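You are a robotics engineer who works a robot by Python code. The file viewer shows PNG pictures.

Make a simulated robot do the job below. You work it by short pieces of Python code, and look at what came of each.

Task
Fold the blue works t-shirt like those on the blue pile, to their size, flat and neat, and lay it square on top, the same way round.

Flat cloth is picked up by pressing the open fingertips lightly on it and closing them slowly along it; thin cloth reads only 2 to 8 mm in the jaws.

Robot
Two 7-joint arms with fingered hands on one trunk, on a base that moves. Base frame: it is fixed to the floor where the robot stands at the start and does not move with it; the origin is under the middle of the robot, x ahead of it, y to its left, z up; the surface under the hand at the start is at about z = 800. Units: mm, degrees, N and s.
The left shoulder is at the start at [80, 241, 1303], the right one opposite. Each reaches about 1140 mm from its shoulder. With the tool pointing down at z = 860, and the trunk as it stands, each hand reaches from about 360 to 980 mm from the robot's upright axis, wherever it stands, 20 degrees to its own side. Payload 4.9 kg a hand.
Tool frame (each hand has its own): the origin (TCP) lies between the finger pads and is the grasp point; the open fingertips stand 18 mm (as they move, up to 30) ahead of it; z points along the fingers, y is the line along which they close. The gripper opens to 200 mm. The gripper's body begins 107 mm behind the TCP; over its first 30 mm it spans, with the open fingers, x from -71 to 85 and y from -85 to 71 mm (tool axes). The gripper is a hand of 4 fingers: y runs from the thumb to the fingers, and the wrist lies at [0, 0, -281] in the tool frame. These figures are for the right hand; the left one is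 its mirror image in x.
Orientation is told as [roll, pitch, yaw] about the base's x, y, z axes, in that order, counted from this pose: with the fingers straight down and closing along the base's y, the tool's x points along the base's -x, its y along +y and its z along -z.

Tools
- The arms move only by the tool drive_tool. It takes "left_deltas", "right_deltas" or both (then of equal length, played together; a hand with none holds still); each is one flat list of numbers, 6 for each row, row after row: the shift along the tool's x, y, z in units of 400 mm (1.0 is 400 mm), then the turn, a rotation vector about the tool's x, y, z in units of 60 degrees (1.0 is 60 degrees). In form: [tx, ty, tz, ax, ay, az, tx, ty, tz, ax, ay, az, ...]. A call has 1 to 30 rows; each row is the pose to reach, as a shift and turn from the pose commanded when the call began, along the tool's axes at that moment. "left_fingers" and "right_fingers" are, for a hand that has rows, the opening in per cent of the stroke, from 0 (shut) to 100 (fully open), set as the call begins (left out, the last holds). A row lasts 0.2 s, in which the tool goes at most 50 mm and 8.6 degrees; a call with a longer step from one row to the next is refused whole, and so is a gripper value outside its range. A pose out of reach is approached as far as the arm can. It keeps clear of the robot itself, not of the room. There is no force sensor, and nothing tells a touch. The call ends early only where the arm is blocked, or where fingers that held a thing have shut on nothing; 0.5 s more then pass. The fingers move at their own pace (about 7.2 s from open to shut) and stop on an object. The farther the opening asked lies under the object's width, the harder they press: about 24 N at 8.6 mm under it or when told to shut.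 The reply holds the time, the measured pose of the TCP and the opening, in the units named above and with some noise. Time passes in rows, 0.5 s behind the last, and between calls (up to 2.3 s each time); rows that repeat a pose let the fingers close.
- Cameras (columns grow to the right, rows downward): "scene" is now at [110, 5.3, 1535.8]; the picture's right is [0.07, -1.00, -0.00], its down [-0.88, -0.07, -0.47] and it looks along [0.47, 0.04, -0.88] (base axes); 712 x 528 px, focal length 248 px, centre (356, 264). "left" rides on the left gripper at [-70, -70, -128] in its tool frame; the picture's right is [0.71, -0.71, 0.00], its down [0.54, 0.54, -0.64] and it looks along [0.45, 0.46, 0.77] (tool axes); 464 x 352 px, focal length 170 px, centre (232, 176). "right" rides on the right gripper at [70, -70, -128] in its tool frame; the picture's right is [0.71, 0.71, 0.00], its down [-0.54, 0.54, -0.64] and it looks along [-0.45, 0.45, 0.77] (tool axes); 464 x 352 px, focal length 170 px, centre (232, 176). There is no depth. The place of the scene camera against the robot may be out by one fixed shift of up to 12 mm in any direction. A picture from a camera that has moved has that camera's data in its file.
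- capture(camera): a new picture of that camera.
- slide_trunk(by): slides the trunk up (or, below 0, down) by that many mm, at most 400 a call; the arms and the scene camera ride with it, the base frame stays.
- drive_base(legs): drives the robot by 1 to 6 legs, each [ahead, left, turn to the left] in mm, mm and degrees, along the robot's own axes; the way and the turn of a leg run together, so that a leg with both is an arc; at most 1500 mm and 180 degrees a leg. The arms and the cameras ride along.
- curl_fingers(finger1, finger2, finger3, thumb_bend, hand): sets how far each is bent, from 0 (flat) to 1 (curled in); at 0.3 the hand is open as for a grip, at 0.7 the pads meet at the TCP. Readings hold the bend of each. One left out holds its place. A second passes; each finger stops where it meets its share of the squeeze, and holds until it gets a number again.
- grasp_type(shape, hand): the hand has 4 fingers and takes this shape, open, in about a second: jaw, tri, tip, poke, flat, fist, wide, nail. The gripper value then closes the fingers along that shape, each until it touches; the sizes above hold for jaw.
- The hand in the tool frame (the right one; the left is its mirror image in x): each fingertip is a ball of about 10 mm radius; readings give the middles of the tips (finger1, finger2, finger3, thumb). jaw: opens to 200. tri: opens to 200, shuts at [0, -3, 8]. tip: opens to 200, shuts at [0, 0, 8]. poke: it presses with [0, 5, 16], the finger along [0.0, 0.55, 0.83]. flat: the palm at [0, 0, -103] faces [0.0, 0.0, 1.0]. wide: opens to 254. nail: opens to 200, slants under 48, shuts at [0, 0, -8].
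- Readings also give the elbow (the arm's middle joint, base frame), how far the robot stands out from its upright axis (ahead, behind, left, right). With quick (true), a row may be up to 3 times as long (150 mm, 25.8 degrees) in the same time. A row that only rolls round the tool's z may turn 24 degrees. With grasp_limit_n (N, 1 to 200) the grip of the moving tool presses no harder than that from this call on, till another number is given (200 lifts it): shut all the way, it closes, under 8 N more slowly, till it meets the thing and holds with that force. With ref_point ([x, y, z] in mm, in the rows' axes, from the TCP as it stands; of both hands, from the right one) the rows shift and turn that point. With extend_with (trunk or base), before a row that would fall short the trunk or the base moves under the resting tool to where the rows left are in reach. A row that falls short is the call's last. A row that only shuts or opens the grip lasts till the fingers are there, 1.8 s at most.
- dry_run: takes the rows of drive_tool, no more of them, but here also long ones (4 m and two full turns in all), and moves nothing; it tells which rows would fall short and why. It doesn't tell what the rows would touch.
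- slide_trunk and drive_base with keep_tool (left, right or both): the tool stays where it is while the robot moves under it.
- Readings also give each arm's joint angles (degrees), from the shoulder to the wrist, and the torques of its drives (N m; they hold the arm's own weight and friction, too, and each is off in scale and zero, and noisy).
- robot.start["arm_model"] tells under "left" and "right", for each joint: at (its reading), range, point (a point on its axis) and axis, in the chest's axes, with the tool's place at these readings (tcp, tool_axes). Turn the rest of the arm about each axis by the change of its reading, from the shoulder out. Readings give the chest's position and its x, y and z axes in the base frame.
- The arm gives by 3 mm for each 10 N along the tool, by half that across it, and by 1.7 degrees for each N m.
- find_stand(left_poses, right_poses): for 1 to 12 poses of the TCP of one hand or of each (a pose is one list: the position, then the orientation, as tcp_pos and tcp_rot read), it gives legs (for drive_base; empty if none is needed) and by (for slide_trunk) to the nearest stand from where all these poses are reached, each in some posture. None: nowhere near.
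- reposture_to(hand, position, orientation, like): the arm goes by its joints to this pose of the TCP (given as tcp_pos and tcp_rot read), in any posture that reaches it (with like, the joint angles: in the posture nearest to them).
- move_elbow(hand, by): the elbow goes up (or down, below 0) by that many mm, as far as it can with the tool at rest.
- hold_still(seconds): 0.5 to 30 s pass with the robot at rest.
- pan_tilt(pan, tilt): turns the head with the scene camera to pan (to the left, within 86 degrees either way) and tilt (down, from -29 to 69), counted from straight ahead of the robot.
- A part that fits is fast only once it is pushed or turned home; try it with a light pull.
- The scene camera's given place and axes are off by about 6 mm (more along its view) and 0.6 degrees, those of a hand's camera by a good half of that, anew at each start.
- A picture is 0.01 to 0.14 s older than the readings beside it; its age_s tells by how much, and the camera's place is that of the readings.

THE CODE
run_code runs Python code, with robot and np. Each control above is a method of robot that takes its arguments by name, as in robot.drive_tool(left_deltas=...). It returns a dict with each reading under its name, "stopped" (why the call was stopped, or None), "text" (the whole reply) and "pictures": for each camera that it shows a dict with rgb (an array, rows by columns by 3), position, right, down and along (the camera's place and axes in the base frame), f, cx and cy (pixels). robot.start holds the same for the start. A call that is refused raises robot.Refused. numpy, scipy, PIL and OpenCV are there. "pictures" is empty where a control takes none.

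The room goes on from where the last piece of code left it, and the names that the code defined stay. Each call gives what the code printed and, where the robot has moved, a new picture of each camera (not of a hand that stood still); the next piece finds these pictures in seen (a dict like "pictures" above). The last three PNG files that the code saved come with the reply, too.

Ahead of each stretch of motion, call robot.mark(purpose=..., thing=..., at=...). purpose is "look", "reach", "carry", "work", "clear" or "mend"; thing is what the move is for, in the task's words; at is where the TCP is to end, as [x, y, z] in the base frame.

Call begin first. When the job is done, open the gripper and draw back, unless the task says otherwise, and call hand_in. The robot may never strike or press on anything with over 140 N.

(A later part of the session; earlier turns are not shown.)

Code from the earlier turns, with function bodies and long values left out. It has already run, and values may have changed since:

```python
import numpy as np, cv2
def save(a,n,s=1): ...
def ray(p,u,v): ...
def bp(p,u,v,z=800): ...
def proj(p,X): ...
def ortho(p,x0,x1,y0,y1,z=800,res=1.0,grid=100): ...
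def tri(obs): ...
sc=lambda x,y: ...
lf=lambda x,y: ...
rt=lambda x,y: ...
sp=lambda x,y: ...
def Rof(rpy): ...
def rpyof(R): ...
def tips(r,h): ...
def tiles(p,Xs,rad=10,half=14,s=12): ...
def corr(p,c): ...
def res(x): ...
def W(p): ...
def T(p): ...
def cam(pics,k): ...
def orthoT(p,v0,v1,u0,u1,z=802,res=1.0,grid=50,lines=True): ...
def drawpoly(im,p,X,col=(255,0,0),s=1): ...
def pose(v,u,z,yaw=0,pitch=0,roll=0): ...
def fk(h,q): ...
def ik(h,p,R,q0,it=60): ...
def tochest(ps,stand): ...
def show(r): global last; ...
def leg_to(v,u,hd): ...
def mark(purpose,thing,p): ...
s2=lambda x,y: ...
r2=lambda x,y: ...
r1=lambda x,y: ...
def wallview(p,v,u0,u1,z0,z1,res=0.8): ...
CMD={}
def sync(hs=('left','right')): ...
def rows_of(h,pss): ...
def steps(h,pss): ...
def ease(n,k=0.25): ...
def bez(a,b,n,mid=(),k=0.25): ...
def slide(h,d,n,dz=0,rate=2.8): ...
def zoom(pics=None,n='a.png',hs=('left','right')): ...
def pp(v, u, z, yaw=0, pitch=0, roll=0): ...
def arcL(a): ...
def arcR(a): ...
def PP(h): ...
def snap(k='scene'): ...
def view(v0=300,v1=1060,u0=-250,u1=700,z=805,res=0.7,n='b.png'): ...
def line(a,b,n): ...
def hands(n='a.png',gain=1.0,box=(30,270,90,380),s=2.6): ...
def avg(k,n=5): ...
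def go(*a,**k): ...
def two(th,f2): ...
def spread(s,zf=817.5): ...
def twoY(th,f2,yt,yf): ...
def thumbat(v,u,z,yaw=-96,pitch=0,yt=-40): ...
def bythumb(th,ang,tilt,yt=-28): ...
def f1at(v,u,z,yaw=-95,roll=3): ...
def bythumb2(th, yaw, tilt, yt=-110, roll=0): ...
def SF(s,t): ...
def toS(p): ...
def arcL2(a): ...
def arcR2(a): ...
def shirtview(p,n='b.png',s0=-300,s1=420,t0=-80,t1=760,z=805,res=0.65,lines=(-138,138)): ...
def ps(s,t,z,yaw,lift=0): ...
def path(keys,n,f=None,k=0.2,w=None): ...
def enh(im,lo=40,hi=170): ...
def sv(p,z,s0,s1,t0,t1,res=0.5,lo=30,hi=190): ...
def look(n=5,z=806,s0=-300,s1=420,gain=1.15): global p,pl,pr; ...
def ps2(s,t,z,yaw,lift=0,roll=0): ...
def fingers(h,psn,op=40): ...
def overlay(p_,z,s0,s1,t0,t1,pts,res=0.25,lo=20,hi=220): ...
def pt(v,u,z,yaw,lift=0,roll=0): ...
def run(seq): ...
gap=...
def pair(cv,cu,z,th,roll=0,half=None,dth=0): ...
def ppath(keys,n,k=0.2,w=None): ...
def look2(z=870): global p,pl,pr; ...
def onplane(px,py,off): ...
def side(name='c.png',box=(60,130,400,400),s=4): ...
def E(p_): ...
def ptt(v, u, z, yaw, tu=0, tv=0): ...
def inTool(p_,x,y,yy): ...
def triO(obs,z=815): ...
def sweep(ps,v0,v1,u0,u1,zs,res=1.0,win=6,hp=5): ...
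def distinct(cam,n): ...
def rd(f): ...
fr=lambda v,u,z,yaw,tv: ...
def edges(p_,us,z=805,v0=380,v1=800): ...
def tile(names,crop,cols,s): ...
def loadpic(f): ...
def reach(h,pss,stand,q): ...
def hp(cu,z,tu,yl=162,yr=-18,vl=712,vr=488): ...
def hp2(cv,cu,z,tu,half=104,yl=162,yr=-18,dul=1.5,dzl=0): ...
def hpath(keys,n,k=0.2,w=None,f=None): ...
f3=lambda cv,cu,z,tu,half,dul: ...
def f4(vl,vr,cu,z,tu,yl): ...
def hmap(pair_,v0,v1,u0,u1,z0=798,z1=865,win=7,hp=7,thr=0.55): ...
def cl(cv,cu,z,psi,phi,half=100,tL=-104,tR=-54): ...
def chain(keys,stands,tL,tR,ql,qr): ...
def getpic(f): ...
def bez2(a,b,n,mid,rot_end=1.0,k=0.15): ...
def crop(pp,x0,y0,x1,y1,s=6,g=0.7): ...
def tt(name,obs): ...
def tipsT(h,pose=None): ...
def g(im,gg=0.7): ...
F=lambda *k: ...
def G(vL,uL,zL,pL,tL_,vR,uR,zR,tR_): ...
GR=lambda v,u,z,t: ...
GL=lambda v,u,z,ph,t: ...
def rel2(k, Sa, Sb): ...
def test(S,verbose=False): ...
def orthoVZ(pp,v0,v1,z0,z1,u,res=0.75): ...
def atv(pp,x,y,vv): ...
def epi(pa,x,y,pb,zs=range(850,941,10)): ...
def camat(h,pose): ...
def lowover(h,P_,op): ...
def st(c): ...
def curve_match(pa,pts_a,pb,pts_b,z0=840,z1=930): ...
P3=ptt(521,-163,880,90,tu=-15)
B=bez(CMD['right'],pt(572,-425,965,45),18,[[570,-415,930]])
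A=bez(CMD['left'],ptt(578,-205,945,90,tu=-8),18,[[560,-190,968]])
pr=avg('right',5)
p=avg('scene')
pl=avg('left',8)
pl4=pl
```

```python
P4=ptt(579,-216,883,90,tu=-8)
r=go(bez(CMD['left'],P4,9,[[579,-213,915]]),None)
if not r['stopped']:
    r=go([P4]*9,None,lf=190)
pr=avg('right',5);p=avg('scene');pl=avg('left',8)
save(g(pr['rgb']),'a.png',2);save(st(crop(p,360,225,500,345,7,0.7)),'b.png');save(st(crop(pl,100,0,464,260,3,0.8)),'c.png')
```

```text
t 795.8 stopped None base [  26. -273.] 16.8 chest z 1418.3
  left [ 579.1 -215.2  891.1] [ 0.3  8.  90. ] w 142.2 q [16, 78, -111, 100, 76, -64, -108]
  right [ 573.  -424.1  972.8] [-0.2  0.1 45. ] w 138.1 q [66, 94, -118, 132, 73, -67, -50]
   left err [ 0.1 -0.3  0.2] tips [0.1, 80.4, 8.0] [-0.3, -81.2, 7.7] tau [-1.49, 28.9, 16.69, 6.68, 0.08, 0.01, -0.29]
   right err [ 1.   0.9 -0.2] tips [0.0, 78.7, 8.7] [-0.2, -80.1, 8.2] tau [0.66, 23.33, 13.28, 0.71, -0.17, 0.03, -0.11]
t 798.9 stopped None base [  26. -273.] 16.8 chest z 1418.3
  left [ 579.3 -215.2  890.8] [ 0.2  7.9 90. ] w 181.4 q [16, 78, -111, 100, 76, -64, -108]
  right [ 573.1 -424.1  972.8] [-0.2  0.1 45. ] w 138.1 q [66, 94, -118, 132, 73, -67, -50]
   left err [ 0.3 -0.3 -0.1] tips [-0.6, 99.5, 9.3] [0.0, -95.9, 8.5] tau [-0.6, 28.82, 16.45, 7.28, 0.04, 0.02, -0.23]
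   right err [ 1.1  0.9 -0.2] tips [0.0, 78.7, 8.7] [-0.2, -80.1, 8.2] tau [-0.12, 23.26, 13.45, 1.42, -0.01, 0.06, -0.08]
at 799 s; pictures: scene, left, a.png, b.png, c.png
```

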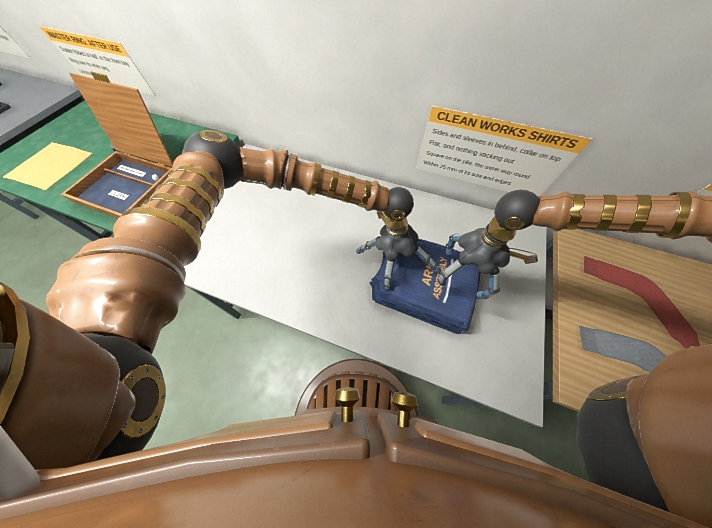

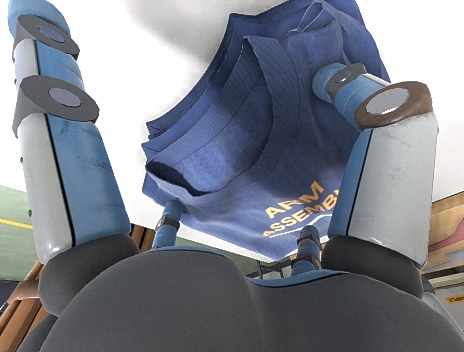

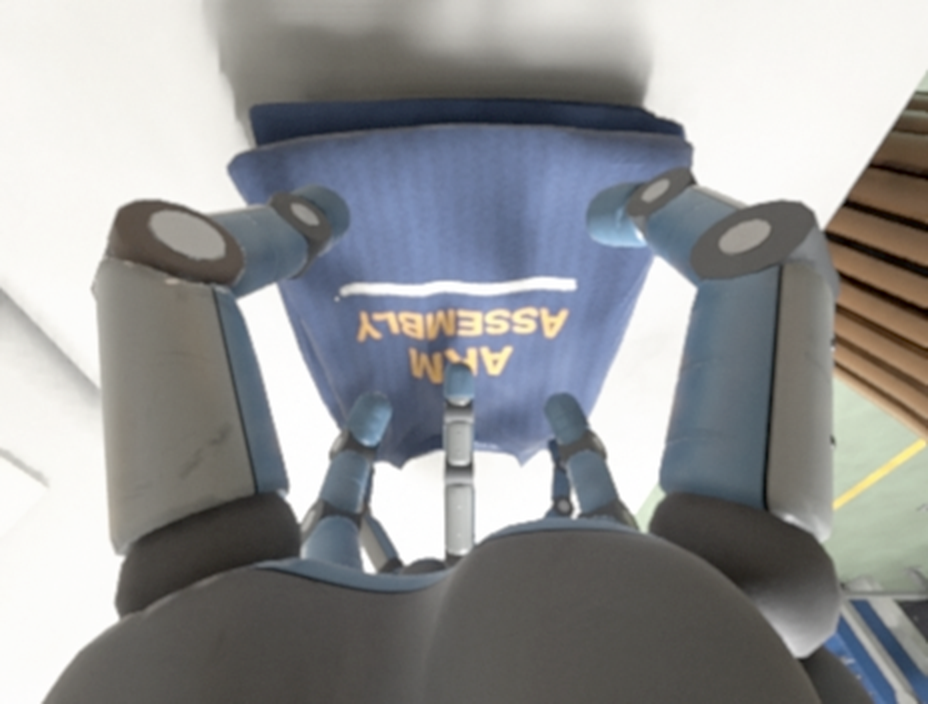

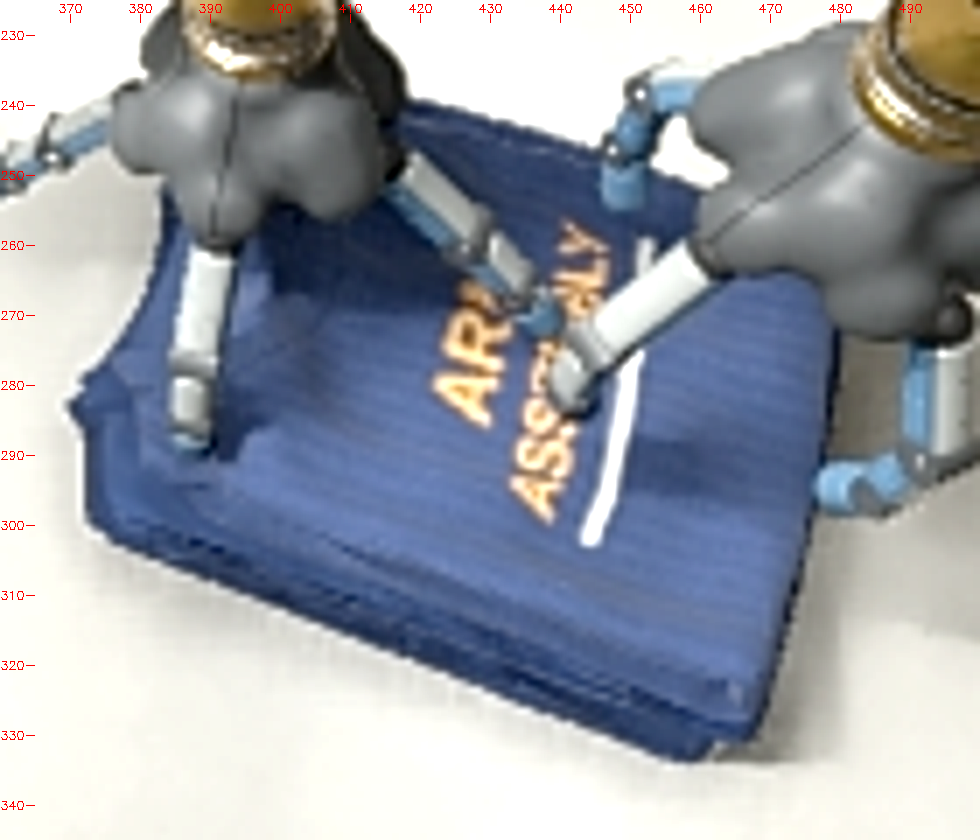

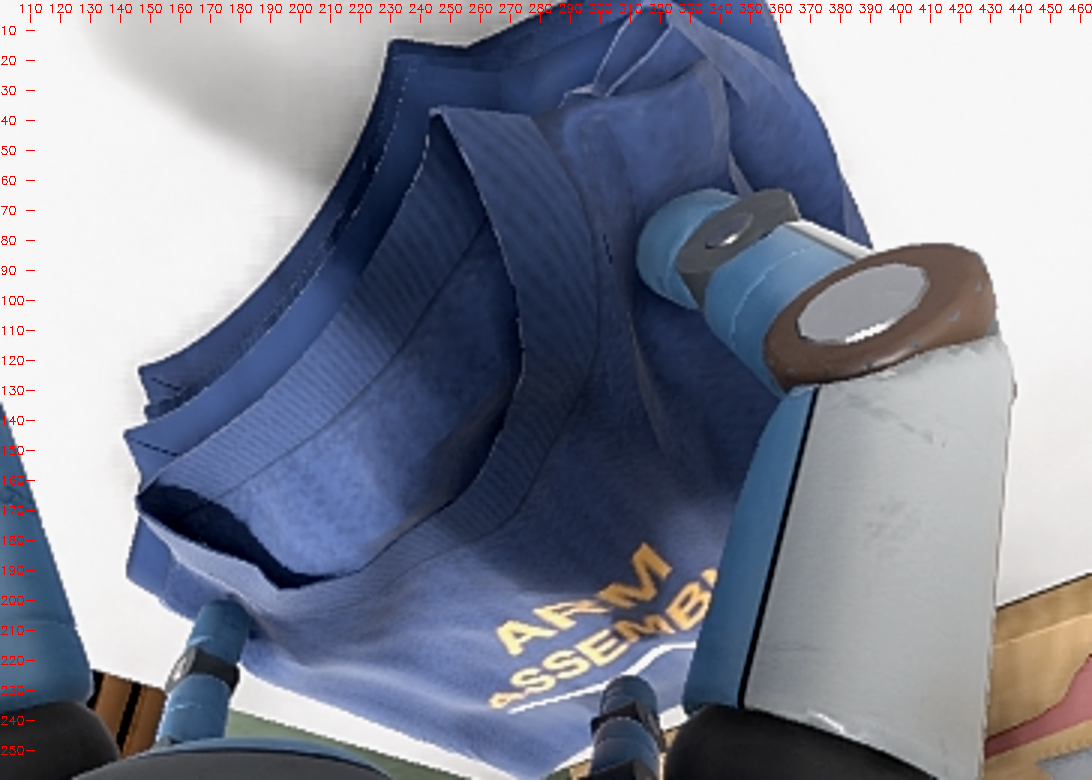

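```python
mark('clear','blue works t-shirt',[570,-60,1010])
r=go(bez(CMD['left'],ptt(570,-60,1000,90,tu=-15),16,[[579,-214,975],[575,-170,1000]]),None)
pr=avg('right',8);p=avg('scene',8);pl=avg('left',8);pl5=pl;pr5=pr
save(st(crop(p,360,225,500,345,7,0.7)),'b.png');save(st(crop(pl,180,40,400,260,4,0.8)),'c.png')
save(np.hstack([st(orthoT(q,410,750,-540,-120,880,0.7,grid=50)) for q in (p,pr)]),'a.png')
```

```text
t 802.7 stopped None base [  26. -273.] 16.8 chest z 1419.7
  left [ 570.6  -57.8 1007.4] [-0.1 14.8 90. ] w 189.1 q [40, 86, -105, 112, 89, -65, -125]
  right [ 573.1 -423.9  972.8] [-0.2  0.1 45. ] w 138.1 q [66, 94, -118, 131, 73, -67, -50]
   left err [ 0.6  0.2 -0.3] tips [-0.1, 104.8, 8.7] [-0.1, -105.5, 8.0] tau [-0.08, 28.83, 17.69, 5.83, 0.0, 0.11, -0.4]
   right err [ 1.1  1.1 -0.2] tips [0.0, 78.7, 8.7] [-0.2, -80.1, 8.2] tau [0.24, 24.02, 13.12, 1.89, 0.01, -0.03, -0.07]
at 803 s; pictures: scene, left, b.png, c.png, a.png
```

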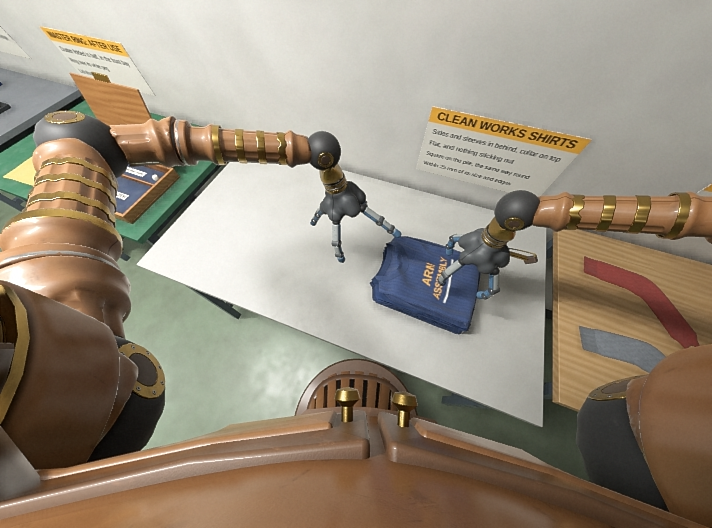

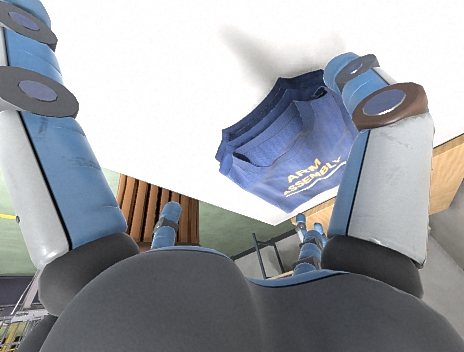

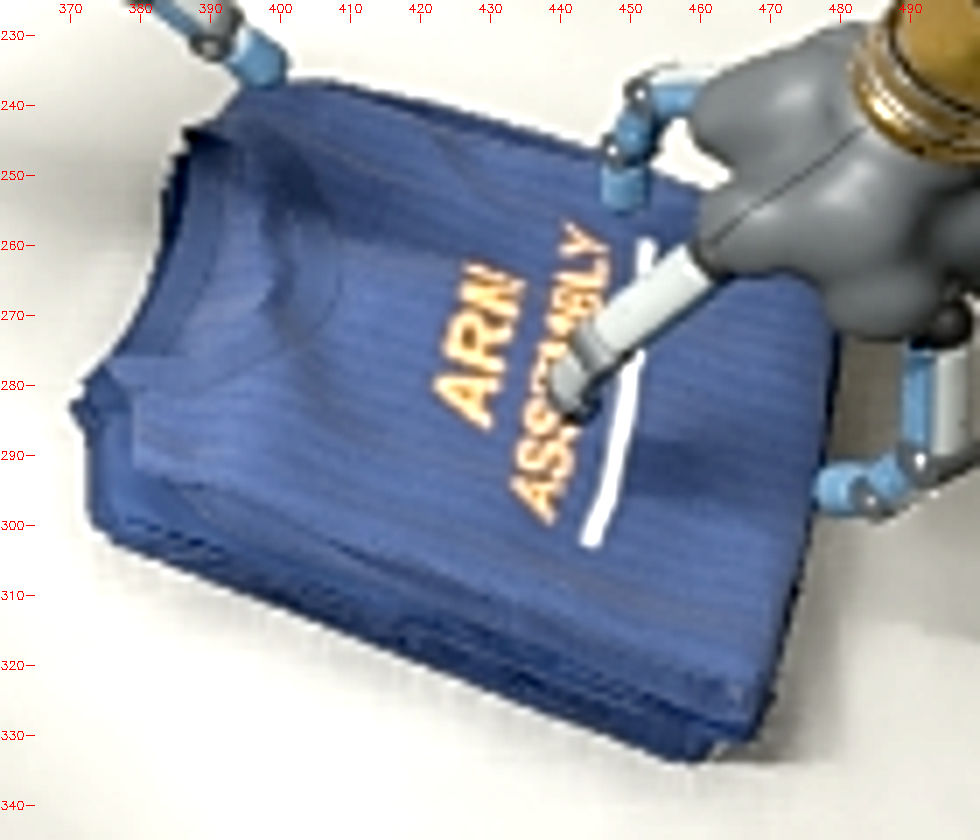

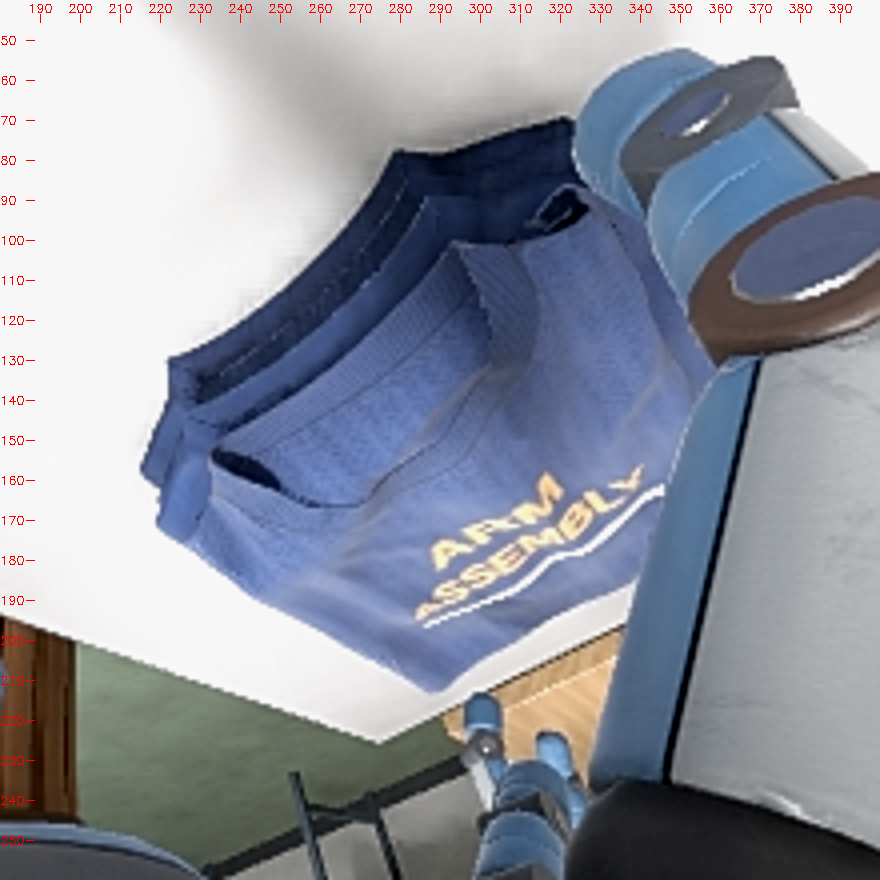

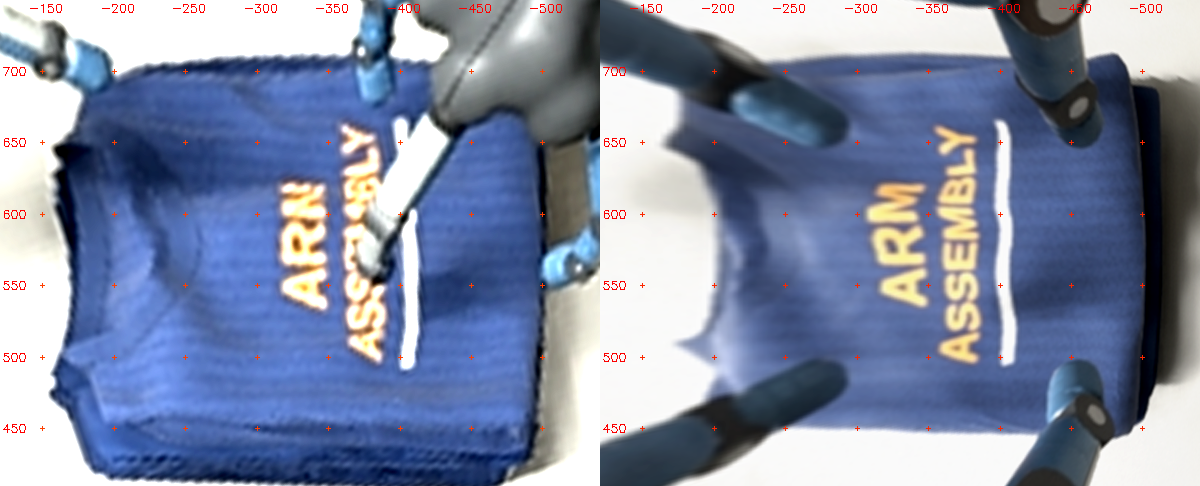

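```python
tt('near tip',[(pl5,232.5,153),(p,375,276.5)])
tt('far tip',[(pl5,294,100),(p,386,244)])
tt('near shoulder',[(pl5,228,174),(p,379,291.5)])
tt('pile near tip',[(pl5,227,146),(p,372,280)])
tt('pile far tip',[(pl5,287,89),(p,385,247)])
print('p/pr');hmap([p,pr],440,720,-500,-160,z0=850,z1=915)
print('pl/pr');hmap([pl5,pr],440,720,-500,-160,z0=850,z1=915)
print('pl/p');hmap([pl5,p],440,720,-500,-150,z0=845,z1=915)
save(st(crop(pr,100,30,370,250,4,0.7)),'a.png')
```

```text
.   .   .   .   .   .  96  95  94   .   .   .   .   .   .
450   .   .   .   .   .   .   .   .   .   .   .   .   .  77  76  76  76  76   .   .   .   .   .   .   .   .   .   .   .   .   .   .   .
pl/pr
    -170 -180 -190 -200 -210 -220 -230 -240 -250 -260 -270 -280 -290 -300 -310 -320 -330 -340 -350 -360 -370 -380 -390 -400 -410 -420 -430 -440 -450 -460 -470 -480 -490
710   .   .   .   .   .   .   .  79   .   .   .   .   .   .   .   .   .   .   .   . 114 109  95   .   .   .   .   .   .   .   .   .   .
700   .   .   .   .   .   .   .   .   .   .   .   .   .   .   .   .   .   .   .   .   .   .   .   .   .   .   .   .   .   .   .   .   .
690   .   .   .   .   .   .   .   .   .   .   .   .   .   .   .   .   .   .   .   .   .   .   .   .   .   .   .   .   .   .   .   .   .
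680   .   .   .   .   .   .   .   .   .   .   .   .   .   .  89   .   .   .   .   .   .   .   .  80   .   .   .   .   .   .   .   .   .
670   .   .   .   .   .   .   .   .   .   .   .   .   .   .   .   .   .   .  62  83   .   .  79  79  80   .   .   .   .   .   .   .   .
660   .   .   .   .   .  65  64  64   .   .   .   .   .   .   .   .   .  83  83  83  83 108  78  79  79   .   .   .  75   .   .   .   .
650   .   .   .   .   .   .   .   .   .   .   .   . 110   .  65  76  77  83  83  83  82   .   .  79  79   .   .   .  76   .   .   .   .
640   .   .   .   .  84   .  93 106   .   .   .   .  66  72  80  80  79  79   .   .  82  83   .   .   .   .   .   .  75   .   .   .   .
630   .   .   .   .   .   .  95  92   .  73  79  73  80  81  81  81  80  79  79  78  79  83  83  83   .   .   .   .   .   .   .   .   .
620   .   .   .   .   .   .   .   .   .  74  76  73   .  82  82  82  81  79   .   .   .   .   .  86  86  86  86   .   .   .   .   .   .
610   .   .   .   .   .   .   .   .   .   .   .   .   .   .   .   .   .   .   .   .   .   .  87  87  87  87  87  86  85   .   .   .   .
600   .   .   .   .  88  88   .   .   .   .   .   .   .   .  90  89  88   .   .   .  85   .   .   .   .   .   .  85   .   .   .   .   .
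590   .   .   .   .  88   .   .   .   .   .   .   .   .   .   .  89   .  83   .  82  82  82  82  82 113 113  83  83   .   .   . 106 106
580  57  57   .   .   .   .   .   .   .   .   .   .   .   .   .   .   .  82  81  82  82  83  65   . 113 113 113   .   .   .   .   . 106
570  57  56   .   .  93  93   .   .   .   .   .   .   .   .   .  83  99  81  81  82  82  65  65  86 113 113 114   .   .   .   .   . 105
560  56  56   .   .   .   .   .   .   .   .   .   .   .   .  81  81  80  80  80  81  65  66  86  87  87  87 114   .   .   .   .   .  73
550  56  56   .   .   .   .   .   .   .   .   .   .   .   .  81  81  80  80  80  81  81   .  85  75  75 114   .   .   .   .   .   . 105
540  56  56   .   .   .   .   .   .   .   .   .   .   .   .  81  81  80  80  80  81  82  83  84  84 114 114   .  91  89  87   .   . 106
530  56  56   .   .   .   .   . 109   .   .   . 114  86  86  86  81  80  80  80  81  82  83  83  83 114 114 114  88  88  85   .   . 106
520  56   .   .   .   .   .   .   .   .   .   . 114 114  86  86   .  80  80  81  81  82  83  64  81 114 114  82  83  84  83  79 107 106
510   .   .  52  55  55  55  51   .   .   .   . 111 114   .  82  87  86  86  87  87  85  83   .  80  80  80  80   .   .   .   . 107 106
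500   .   .   .  56  54   .   .   .   . 101 104 109   .   .   .  87  88  88  87  87  86  83   .  80  80  80   .   .   .   .  93  93 107
490   .   .   .   .   .   .   .   .   .   .   .   .   . 112  84  86  87  91  88 114   .   . 110 112  80  80 107   .   .  94  93  93 107
480   .   .   .   .   .  87   .   .   .   .   .  97  98 113  79  85  87  91  91 104  88  89  90  92 107 105 109   .   .   .  93  94   .
470   .   .   .   .   .  89   .   .   .  92  94  99 106 112  80  91 100 102 101  98  97  87  90  91 104 104 111   .   .   .   .   .   .
460   .   .   .   .   .   .  67  68  83  91  94  99 104  94  94  94 102 103 101  98  96  96  94 103 103 102 107   .   .   .   .   .   .
450   .   .   .   .   .   .  66  68  69  90  93  97  92  91  94  96 103 103 101  98  97  97  97 100  99  95   .   .   .   .   .  92   .
pl/p
    -160 -170 -180 -190 -200 -210 -220 -230 -240 -250 -260 -270 -280 -290 -300 -310 -320 -330 -340 -350 -360 -370 -380 -390 -400 -410 -420 -430 -440 -450 -460 -470 -480 -490
710   .   .   .   .   .   .  77  79  79   .  49   .   .   .   .  58  56  57  57  45  46   .   .   .   .   .  70   .   .   .   .   .   .   .
700   .   .   .   .   .   .  77  78  79  84   .   .   .   .   .   .   .   .   .   .   .   .   .   .   .  88   .   .   .   .   .   .   .   .
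690   .   .   .   .   .   .   .  78  80  85  86   .   .   .   .   .   .   .   .   .   .   .   .   .   .  90   .   .   .   .   .   .   .   .
680   .   .   .   .   .   .   .   .   .  85  58   .   .  61   .   .   .   .   .   .   .   .   .   .   .   .   .   .  63   .   .   .   .   .
670   .   .   .   .   .   .   .   .   .   .  59   .  63  62   .   .   .   .   .  83  82   .   .   .  80   .   .  63  63   .   .   .   .   .
660   .   .   .   .  81  87  87   .   .   .   .  84  84   .   .   .   .   .  83  83  83  82  80  79  79   .   .  64  77   .   .   .   .   .
650   .   .   .   .  98  87  85   .   .   . 103   . 108 107   .   .   .   .  83  83  82  82  82   .  79   .   .   .   .   .   .   .   .   .
640   .  84  86   .   .  98  85   .   .   . 102 104   .  83  82  81  80  80  79   .  81  82  82  82   .   .   .   .   .   .   .   .   .   .
630  62  62  61   .   .   .   .   .   .   . 101  78   .   .  80  80  80  80  79  79  79  79  82   .   .   .   .   .   .   .   .   .   .   .
620  63  62  61   .   .   .   .   .   .   .   .   .   .   .   .  80  81  80  79   .   .   .   .   .   .   .   .   .   .   .   .   .   .   .
610  63  62  61   .   .   .   .   .   .   .   .   .   .   .   .   .   .   .   .   .   .   .   .   .   .   .   .   .   .   .   .   .  67   .
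600  62  62  61   .   .  91   .   .   .   .   .   .   .   .   .  89  88  87   .   .  85   .   .   .   .   .   .   .   .   .   .   .   .   .
590  62  61  61   .   .   .   .   .   .   .   .   .   .   .   .  87   .   .  50  50  81   .   .   .   .  81  82  83  82  80   .   . 110 110
580  61  61  61   .  64   .   .   .   .   .   .   .   .   .   .   .   .   .  82  81  81   .   .   .  83  84  85  85   .   .   . 109 109 110
570  60  59  59   .  63   .  88  87   .   .   .   .   .   .   .  83  83  81  81  81  82   .   .  52  86  86  87  87   .   .   . 109 109 110
560   .  58  58   .   .   .  88  88  86   .  80  80   .   .  81  81  81  80  80  80  81  52  53  53  87  87  87  87   .   .   .   .   . 100
550  56  57  57   .   .   .   .   .   .   .   .   .   .   .  81  80  80  80  80  80  81  81   .   .  86  86  87  86   .   .   .   .   . 101
540  55  56   .   .   .   .   .   .  82   .   .   .   .   .   .  81  80  80  80  80  81  81  82  83  84  84  85  85   .   .   .   .   .  46
530  55  56   .   .   .   .   .   .   .   .   .   .   .   .   .   .  81  79  79  80  81  82  83  83  83  83  83  83  85   .  83  81 110 110
520   .   .   .  79  79   .   .   .   .   .   .   .   .   .   .   .  82  81  79  80  82  82  83  82  55  55  82  82  82  80  81  81 110 110
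510   .   .   .  79  79  62   .   .  95  96   .  94  92  92   .   .   .   .   .  85  84  83  83   .  80  80  80  80   .  79  81   . 110 110
500   .   .   .   .  61   .   .   .   .   .   .  94  92   .   .   .   .   .   .  86  85  84  83  80  79  79  80  79   .   .   . 111 111 111
490   .   .   .   .   .   .   .   .  95   .   .  72   .   .   .  86  86  86  86   .   .   .  81  80  79  79  80  79   .   .  82   .   .   .
480   .   .   .   .   .   .   .   .  68  70   .   .   .   .  61  61  60  87  87   .   .   .  57  57  80  80  79   .   .   . 111   .   .   .
470  69  70  61   .   .  89   .   .   .  69   .  98  98  98  98  61  60  59  58  58  57  56  55  56  57  55  52   .   .   . 112 112  54   .
460  70  70   .   .  89  89   .   .   .  98  98  98  98  98  98  99  61  60  59  58  57   .   .   .  97  96  96  96   . 100   . 112 112   .
450  70   .   .   .  61   .   .   .   .   .   .   .   .   .   .   .  79  69  69   .   .   .   .   .   .  96  96   .   .  65 114 113 113   .
at 803 s; pictures: a.png
```

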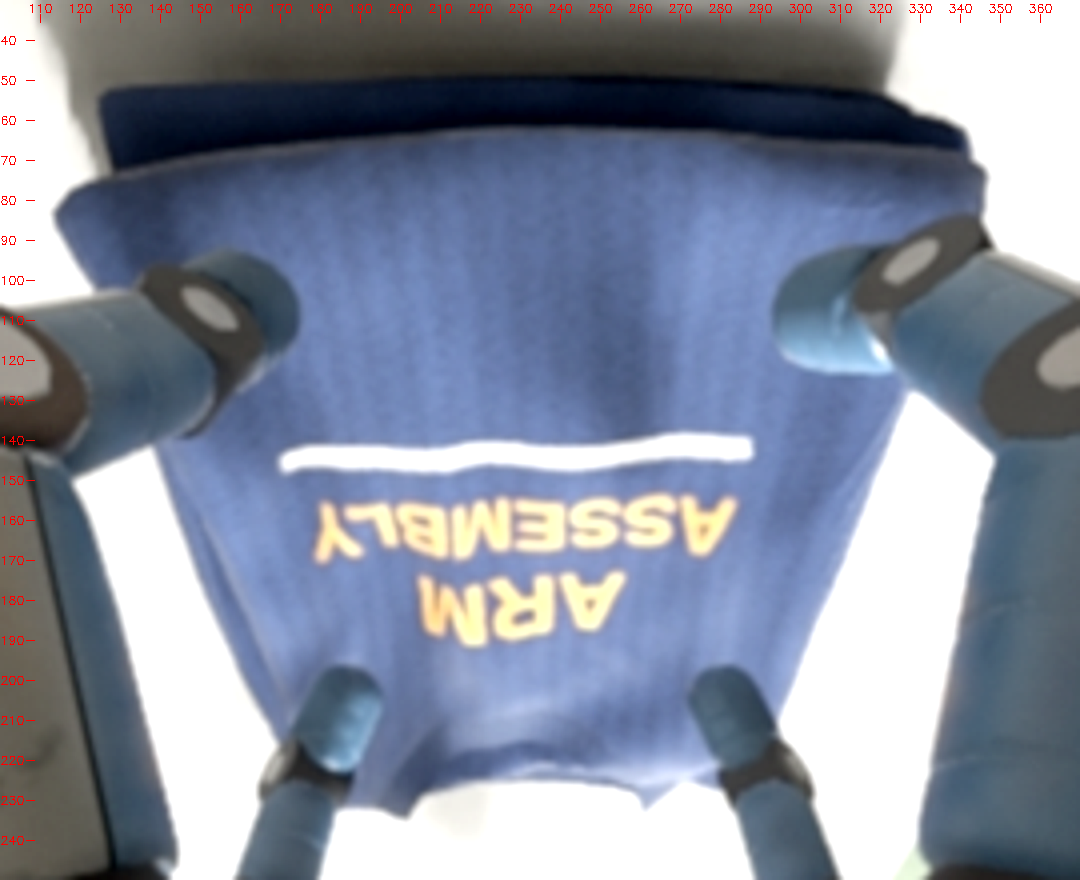

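```python
tt('near tip',[(pl5,232.5,153),(p,375,276.5),(pr,261,232)])
tt('far tip',[(pl5,294,100),(p,386,244),(pr,202,234)])
tt('near shoulder',[(pl5,228,174),(p,379,291.5)])
tt('pile near tip',[(pl5,227,146),(p,372,280)])
tt('pile far tip',[(pl5,287,89),(p,385,247)])
tt('near fold corner',[(pr,346,74),(p,466,327)])
for nm,x,y,z in (('pk far corner',114,84,878),('pk far',122,76,878),('pk 650',170,67,872),('pk mid',235,62,872),('pk near',330,67,870),('pk near corner',346,74,870),('pile far',126,54,845),('pile mid',235,49,840),('pile near',338,61,845),
   ('far side',140,145,875),('far side',160,197,875),('near side',327,130,880),('near side',310,175,885),('near side',297,207,885)):
    print(nm,T(bp(pr,x,y,z)).round())
for nm,x,y,z in (('far shoulder',329,94,888),('far hem corner',323,86,875),('pile far shoulder',322,70,810)): print(nm,T(bp(pl5,x,y,z)).round())
print(T(pr['position']).round(),T(pl5['position']).round())
```

```text
near tip [ 509. -160.  868.] [array([-0.1,  0.8]), array([-0.3, -0.1]), array([-0.5, -0.5])]
far tip [ 650. -155.  871.] [array([-0.1,  0.6]), array([-0.2, -0.1]), array([-0.2, -0.3])]
near shoulder [ 460. -193.  871.] [array([-0.7, -0.1]), array([ 0.4, -0.2])]
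pile near tip [ 504. -154.  844.] [array([-0.4, -0. ]), array([ 0.2, -0.1])]
pile far tip [ 654. -153.  840.] [array([ 0.9, -0. ]), array([-0.3,  0.2])]
near fold corner [ 442. -488.  871.] [array([-0.5,  0.6]), array([0.2, 0.1])]
pk far corner [ 713. -481.  878.]
pk far [ 700. -489.  878.]
pk 650 [ 645. -497.  872.]
pk mid [ 571. -501.  872.]
pk near [ 463. -495.  870.]
pk near corner [ 442. -488.  870.]
pile far [ 704. -507.  845.]
pile mid [ 571. -511.  840.]
pile near [ 443. -498.  845.]
far side [ 712. -399.  875.]
far side [ 714. -287.  875.]
near side [ 446. -423.  880.]
near side [ 449. -348.  885.]
near side [ 452. -269.  885.]
far shoulder [ 692. -176.  888.]
far hem corner [ 693. -167.  875.]
pile far shoulder [ 716. -193.  810.]
[ 574. -523. 1100.] [ 639.   41. 1114.]
at 803 s; pictures: none, as the robot has not moved
```

```python
def sil(pp,x,y0,y1):
    col=pp['rgb'][y0:y1,x].astype(float);blue=(col[:,2]-col[:,0])>18
    i=np.where(blue)[0];return y0+i.max()+1,y0+i.min()
for x in range(226,290,6):
    y=sil(pl5,x,165,216)[0];print(x,y,[atv(pl5,x+.5,y,vv).tolist() for vv in (450,460,470)])
print()
for x in range(404,446,6):
    y=sil(p,x,232,256)[1];print(x,y,[atv(p,x+.5,y,vv).tolist() for vv in (690,700,710)])
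curve_match(pl5,[(240,160),(250,164.5),(262,166.5),(272,162),(282,154),(292,144),(303,131),(300,115)],p,[(377,277),(384,276.5),(390,275),(396,271),(399,265),(398,258),(395,251),(388,245)])
save(st(crop(pl5,210,65,365,220,7,0.8)),'a.png')
```

```text
226 177 [[450.0, -201.0, 869.0], [460.0, -188.0, 882.0], [470.0, -176.0, 895.0]]
232 182 [[450.0, -220.0, 875.0], [460.0, -206.0, 888.0], [470.0, -192.0, 901.0]]
238 186 [[450.0, -240.0, 879.0], [460.0, -225.0, 891.0], [470.0, -210.0, 904.0]]
244 191 [[450.0, -261.0, 886.0], [460.0, -245.0, 898.0], [470.0, -229.0, 910.0]]
250 193 [[450.0, -286.0, 883.0], [460.0, -269.0, 895.0], [470.0, -251.0, 907.0]]
256 196 [[450.0, -312.0, 883.0], [460.0, -293.0, 896.0], [470.0, -275.0, 908.0]]
262 200 [[450.0, -338.0, 888.0], [460.0, -318.0, 900.0], [470.0, -298.0, 912.0]]
268 203 [[450.0, -368.0, 888.0], [460.0, -346.0, 900.0], [470.0, -325.0, 912.0]]
274 206 [[450.0, -400.0, 889.0], [460.0, -377.0, 901.0], [470.0, -354.0, 913.0]]
280 209 [[450.0, -436.0, 890.0], [460.0, -410.0, 901.0], [470.0, -385.0, 913.0]]
286 213 [[450.0, -471.0, 895.0], [460.0, -443.0, 906.0], [470.0, -416.0, 918.0]]

404 237 [[690.0, -213.0, 892.0], [700.0, -213.0, 879.0], [710.0, -212.0, 865.0]]
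410 238 [[690.0, -235.0, 897.0], [700.0, -235.0, 883.0], [710.0, -235.0, 870.0]]
416 239 [[690.0, -257.0, 902.0], [700.0, -257.0, 888.0], [710.0, -258.0, 875.0]]
422 240 [[690.0, -278.0, 907.0], [700.0, -279.0, 893.0], [710.0, -280.0, 880.0]]
428 242 [[690.0, -300.0, 906.0], [700.0, -302.0, 892.0], [710.0, -303.0, 879.0]]
434 244 [[690.0, -323.0, 905.0], [700.0, -324.0, 891.0], [710.0, -326.0, 877.0]]
440 245 [[690.0, -343.0, 909.0], [700.0, -345.0, 896.0], [710.0, -347.0, 882.0]]
(240, 160) [ 510. -179.  876.] 0.2
(250, 164.5) [ 518. -200.  884.] 0.2
(262, 166.5) [ 534. -217.  892.] 0.2
(272, 162) [ 554. -225.  890.] 0.2
(282, 154) [ 580. -223.  890.] 0.1
(292, 144) [ 610. -183.  919.] 0.0
(303, 131) [ 634. -203.  892.] 3.8
(300, 115) [ 646. -199.  860.] 1.6
at 803 s; pictures: a.png
```

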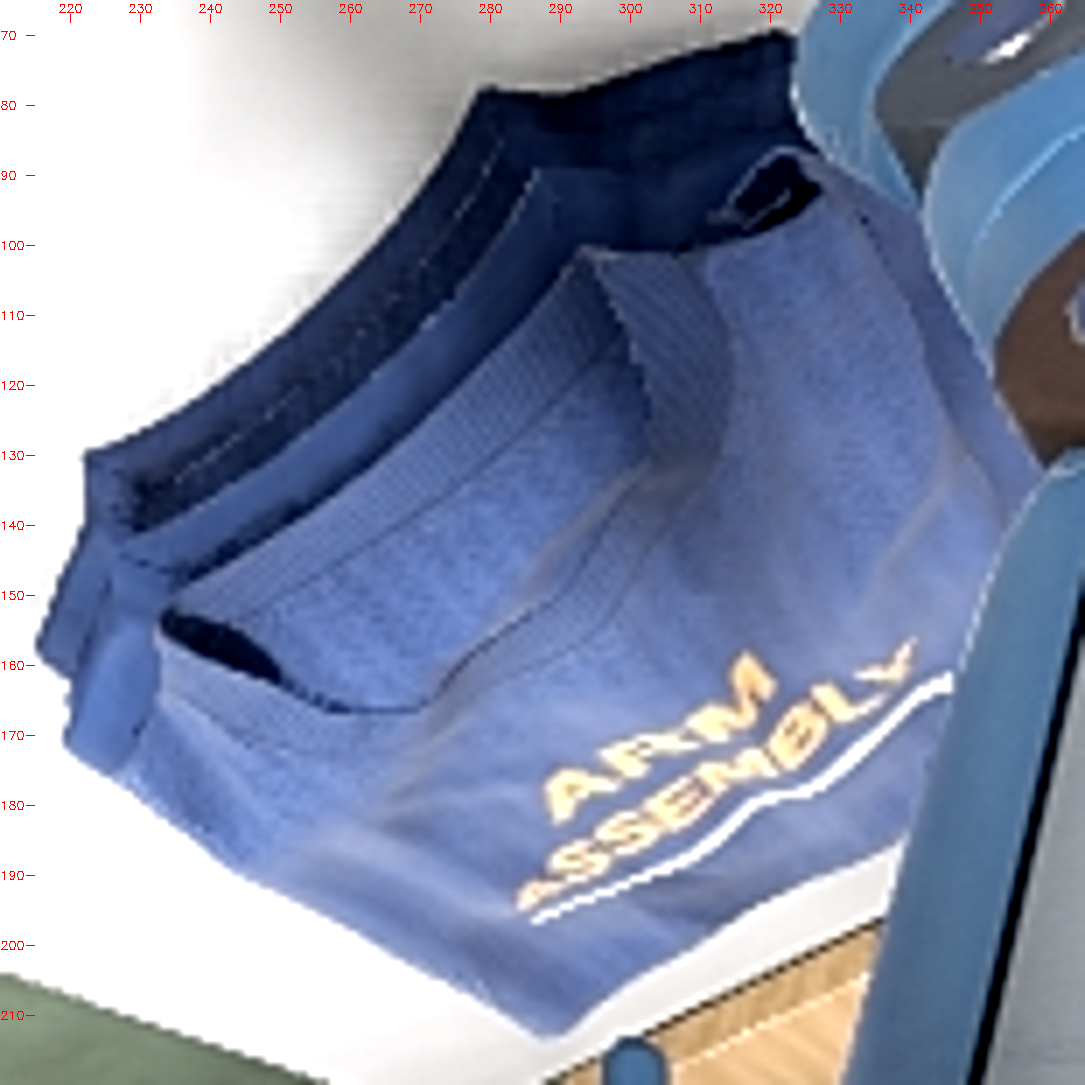

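```python
A=bez2(CMD['left'],pt(280,-110,905,165),20,[[400,-60,990]],1.0)
print(steps('left',A),lowover('left',A,190))
txt=robot.dry_run(left_deltas=rows_of('left',A))['text'];print(txt[:120])
if txt.startswith('every'):
    mark('clear','blue works t-shirt',[280,-110,913])
    r=go(A,None,lf=200)
    pl=avg('left',10);pl6=pl;p=avg('scene',8)
    save(g(pl['rgb']),'a.png',2);save(st(crop(pl,190,130,350,260,7,0.8)),'b.png')
```

```text
(np.float64(17.8), np.float64(4.3)) (np.float64(926.0), np.float64(670.0))
every row is in reach
left fingertips at the last pose, as now bent (base frame): [[102.0, -120.0, 925.0], [155.0, -292.
t 807.0 stopped None base [  26. -273.] 16.8 chest z 1419.8
  left [ 281.  -110.3  912.1] [  0.3   0.  165.2] w 199.1 q [42, 66, -126, 144, 47, -91, -12]
  right [ 573.  -424.   972.8] [-0.2  0.1 45. ] w 138.1 q [65, 94, -118, 131, 73, -67, -50]
   left err [ 1.  -0.3 -0.9] tips [0.0, 110.3, 8.5] [0.3, -109.7, 8.3] tau [-1.59, 19.2, 10.99, 11.74, 0.0, -0.19, -0.38]
   right err [ 1.   1.  -0.2] tips [0.0, 78.7, 8.7] [-0.2, -80.1, 8.2] tau [0.31, 23.48, 13.05, 1.08, -0.02, 0.01, -0.04]
at 807 s; pictures: scene, left, a.png, b.png
```

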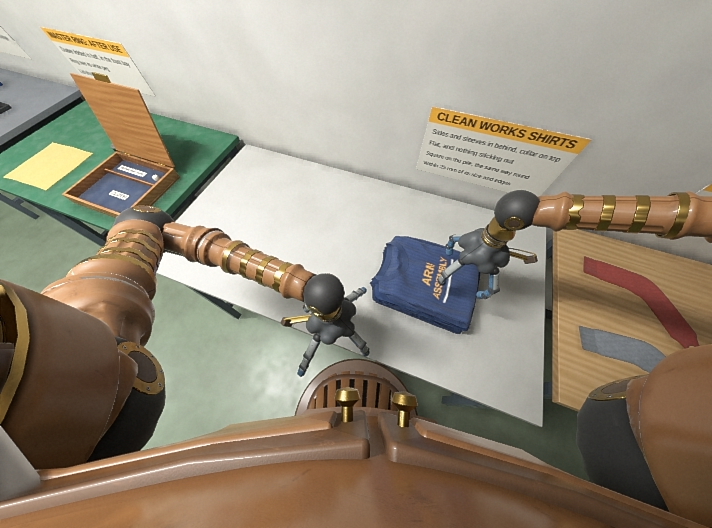

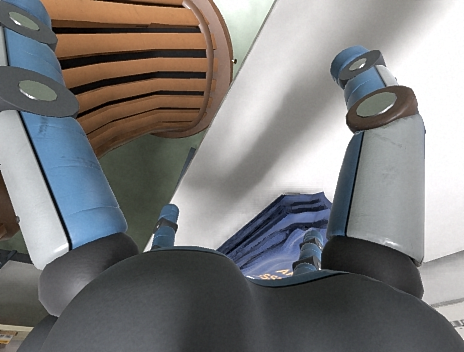

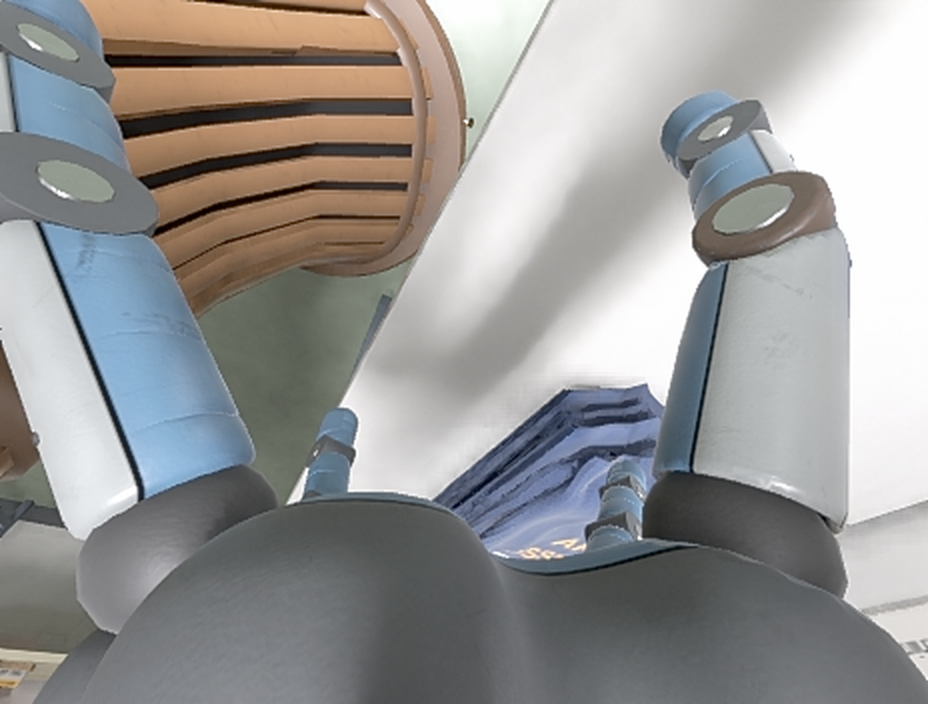

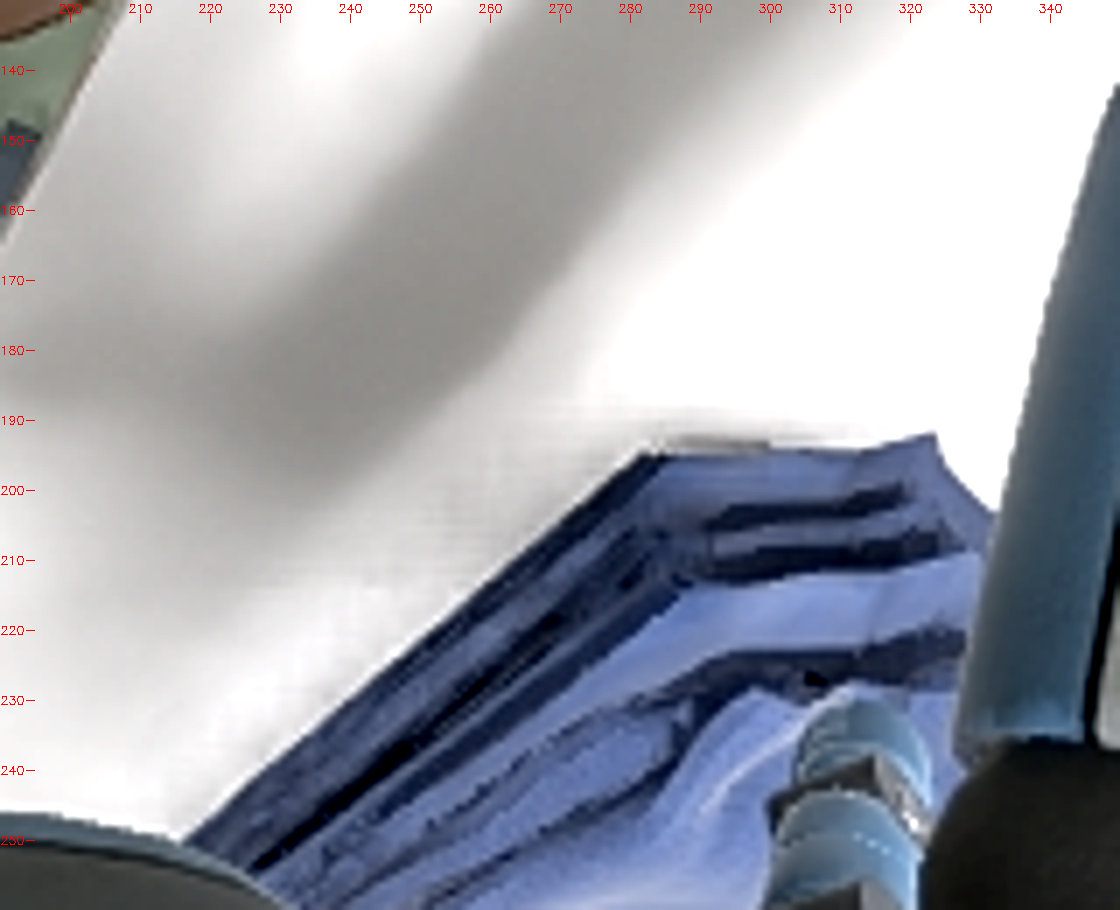

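```python
def orthoUZ(pp,u0,u1,z0,z1,v,res=0.4):
    zs=np.arange(z1,z0,-res);us=np.arange(u1,u0,-res);Z,U=np.meshgrid(zs,us,indexing='ij')
    uv=proj(pp,W(np.stack([np.full_like(U,v),U,Z],-1))).astype(np.float32)-0.5
    im=cv2.remap(np.ascontiguousarray(pp['rgb']),uv[...,0],uv[...,1],cv2.INTER_CUBIC)
    for z in range(int(np.ceil(z0/20))*20,z1,20):
        cv2.putText(im,str(z),(2,int((z1-z)/res)+4),0,0.4,(255,0,0),1)
        for u in range(int(np.ceil(u0/50))*50,u1,50):
            cv2.drawMarker(im,(int((u1-u)/res),int((z1-z)/res)),(255,60,0),cv2.MARKER_CROSS,5,1);cv2.putText(im,str(u),(int((u1-u)/res)-12,12),0,0.4,(255,0,0),1)
    return im
save(st(orthoUZ(pl6,-520,-100,780,980,452)),'a.png')
tt('near shoulder',[(pl5,228,174),(p,379,291.5),(pl6,297.5,228)])
print(T(pl6['position']).round())
hmap([pl6,p],440,600,-400,-190,z0=850,z1=915)
```

```text
near shoulder [ 461. -193.  872.] [array([-0.5,  0.3]), array([ 0.4, -0.6]), array([-0.6, -0.8])]
[ 233.  -26. 1040.]
    -200 -210 -220 -230 -240 -250 -260 -270 -280 -290 -300 -310 -320 -330 -340 -350 -360 -370 -380 -390
590   .   .   .   .   .   .   .   .   .   .   .   .   .   .   .   .   .   .  77   .
580   .   .   . 107   .   .   .   .   .   .   .   .   .   .  74   .   .   .  97 114
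570   .   .   . 105 105   .   .   .   .   .   .   .   .   .   .   .   .  97  97 111
560   .   .   .   .   .   .   .   .   .   .   .   .  85  85  84   .   .   .   .  99
550   .   .   .   .   .   .   .   .   .   .   .   .   .  84  63  83  82   .   . 100
540  70   .   .   .   .   .   .   .   .   .   .   .  84  83  63  82  83   .   .   .
530   .   .   .   .   .   .   .   .   .   .   .   .  83  83  83  83  83  83   .   .
520   .   .   .   .   .   .   .   .   .   .   .   .   .  83 114   .   .   .   . 100
510   .   .   .   .   .   .   .   .   .   .   .   .   .   .   .   .   .   .   .   .
500   .   .   .   .   .   .  55  56   .   .   .   .   .   .  77   .   .   .   .   .
490   .   .   .   .   .   .   .  57   .   .   .   .   .   .   .   .   .   .   .   .
480   .   .   .   .   .   .   . 101 101 101   .   .  60   .   .   .   .   .   .   .
470   .   .   .  87  96   . 102 101 101 100  51  52   .  56  56  56  55  55  54   .
460   .   .  88  87   . 105 103 101 101 100  99  53  53  85  56  56  56  55   .   .
450   .  88  87  86   .   . 103 101 100  99  99  99  85  85  56  91   .   .   .   .
at 807 s; pictures: a.png
```

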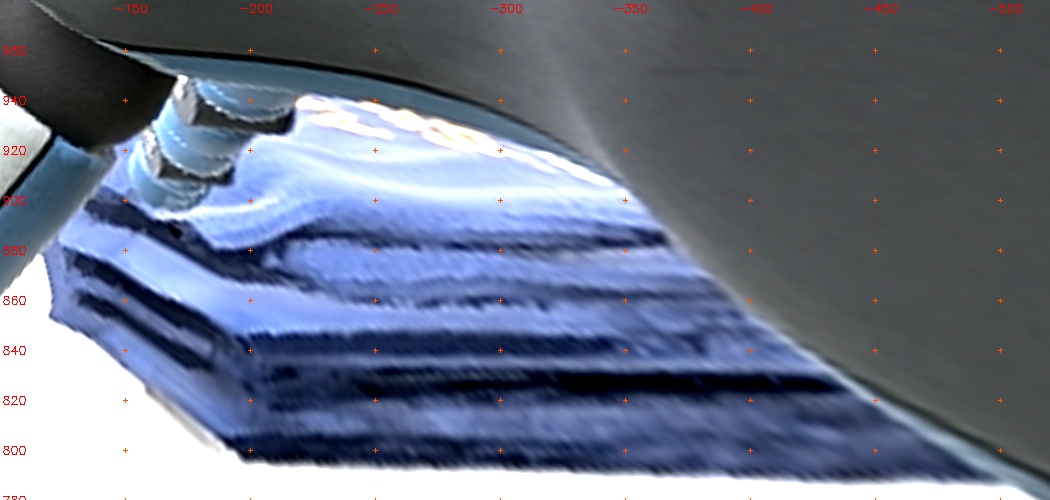

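```python
mark('work','blue works t-shirt',[571,-278,890])
show(robot.grasp_type(shape='tip',hand='right'))
P5=pt(571,-278,882,90)
B=bez2(CMD['right'],P5,20,[[571,-290,975],[571,-278,945]],0.6)
print(steps('right',B),lowover('right',B[:-4],172),min(gap(CMD['left'],b,200) for b in B))
txt=robot.dry_run(right_deltas=rows_of('right',B))['text'];print(txt[:100])
if txt.startswith('every'):
    r=go(None,B,rf=170)
    if not r['stopped']:
        r=go(None,[P5]*5,rf=190)
pl=avg('left',10);p=avg('scene',8);pr=avg('right',5)
save(np.vstack([st(orthoUZ(q,-420,-100,780,950,452)) for q in (pl6,pl)]),'a.png');save(st(crop(p,360,225,500,345,7,0.7)),'b.png')
```

```text
t 807.9 stopped None base [  26. -273.] 16.8 chest z 1419.8
  left [ 281.2 -109.9  912.3] [  0.3   0.  165. ] w 199.1 q [42, 66, -126, 144, 47, -91, -12]
  right [ 573.  -423.9  972.8] [-0.2  0.1 45. ] w 196.3 q [65, 94, -118, 131, 73, -67, -50]
(np.float64(11.2), np.float64(4.2)) (np.float64(913.0), np.float64(672.0)) 139.0
every row is in reach
right fingertips at the last pose, as now bent (base frame): [[370.0, -606.0, 
t 813.0 stopped None base [  26. -273.] 16.8 chest z 1419.2
  left [ 280.8 -109.   912.4] [  0.4   0.  165. ] w 199.1 q [42, 66, -126, 144, 47, -91, -12]
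  right [ 572.  -277.   888.6] [ 0.2  0.3 89.8] w 169.9 q [42, 86, -123, 119, 69, -64, -81]
   left err [ 0.8  1.  -0.6] tips [0.0, 110.3, 8.5] [0.3, -109.7, 8.3] tau [-0.96, 18.47, 10.21, 12.83, -0.06, -0.34, -0.32]
   right err [ 1.   1.  -1.4] tips [0.2, 94.8, 8.2] [-0.1, -95.4, 7.4] tau [0.64, 25.27, 13.59, 1.61, -0.29, -0.02, 0.02]
t 814.9 stopped None base [  26. -273.] 16.8 chest z 1419.1
  left [ 280.8 -109.   912.4] [  0.4   0.  165. ] w 199.1 q [42, 66, -126, 144, 47, -91, -12]
  right [ 571.9 -277.3  888.6] [ 0.2  0.3 89.8] w 179.7 q [42, 86, -123, 119, 69, -64, -80]
   left err [ 0.8  1.  -0.6] tips [0.0, 110.3, 8.5] [0.3, -109.7, 8.3] tau [-0.71, 18.15, 10.77, 11.97, 0.0, -0.43, -0.4]
   right err [ 0.9  0.7 -1.4] tips [0.6, 96.8, 10.1] [-0.1, -95.4, 10.0] tau [0.82, 24.66, 13.28, 1.69, -0.14, -0.08, 0.0]
at 815 s; pictures: scene, right, a.png, b.png
```

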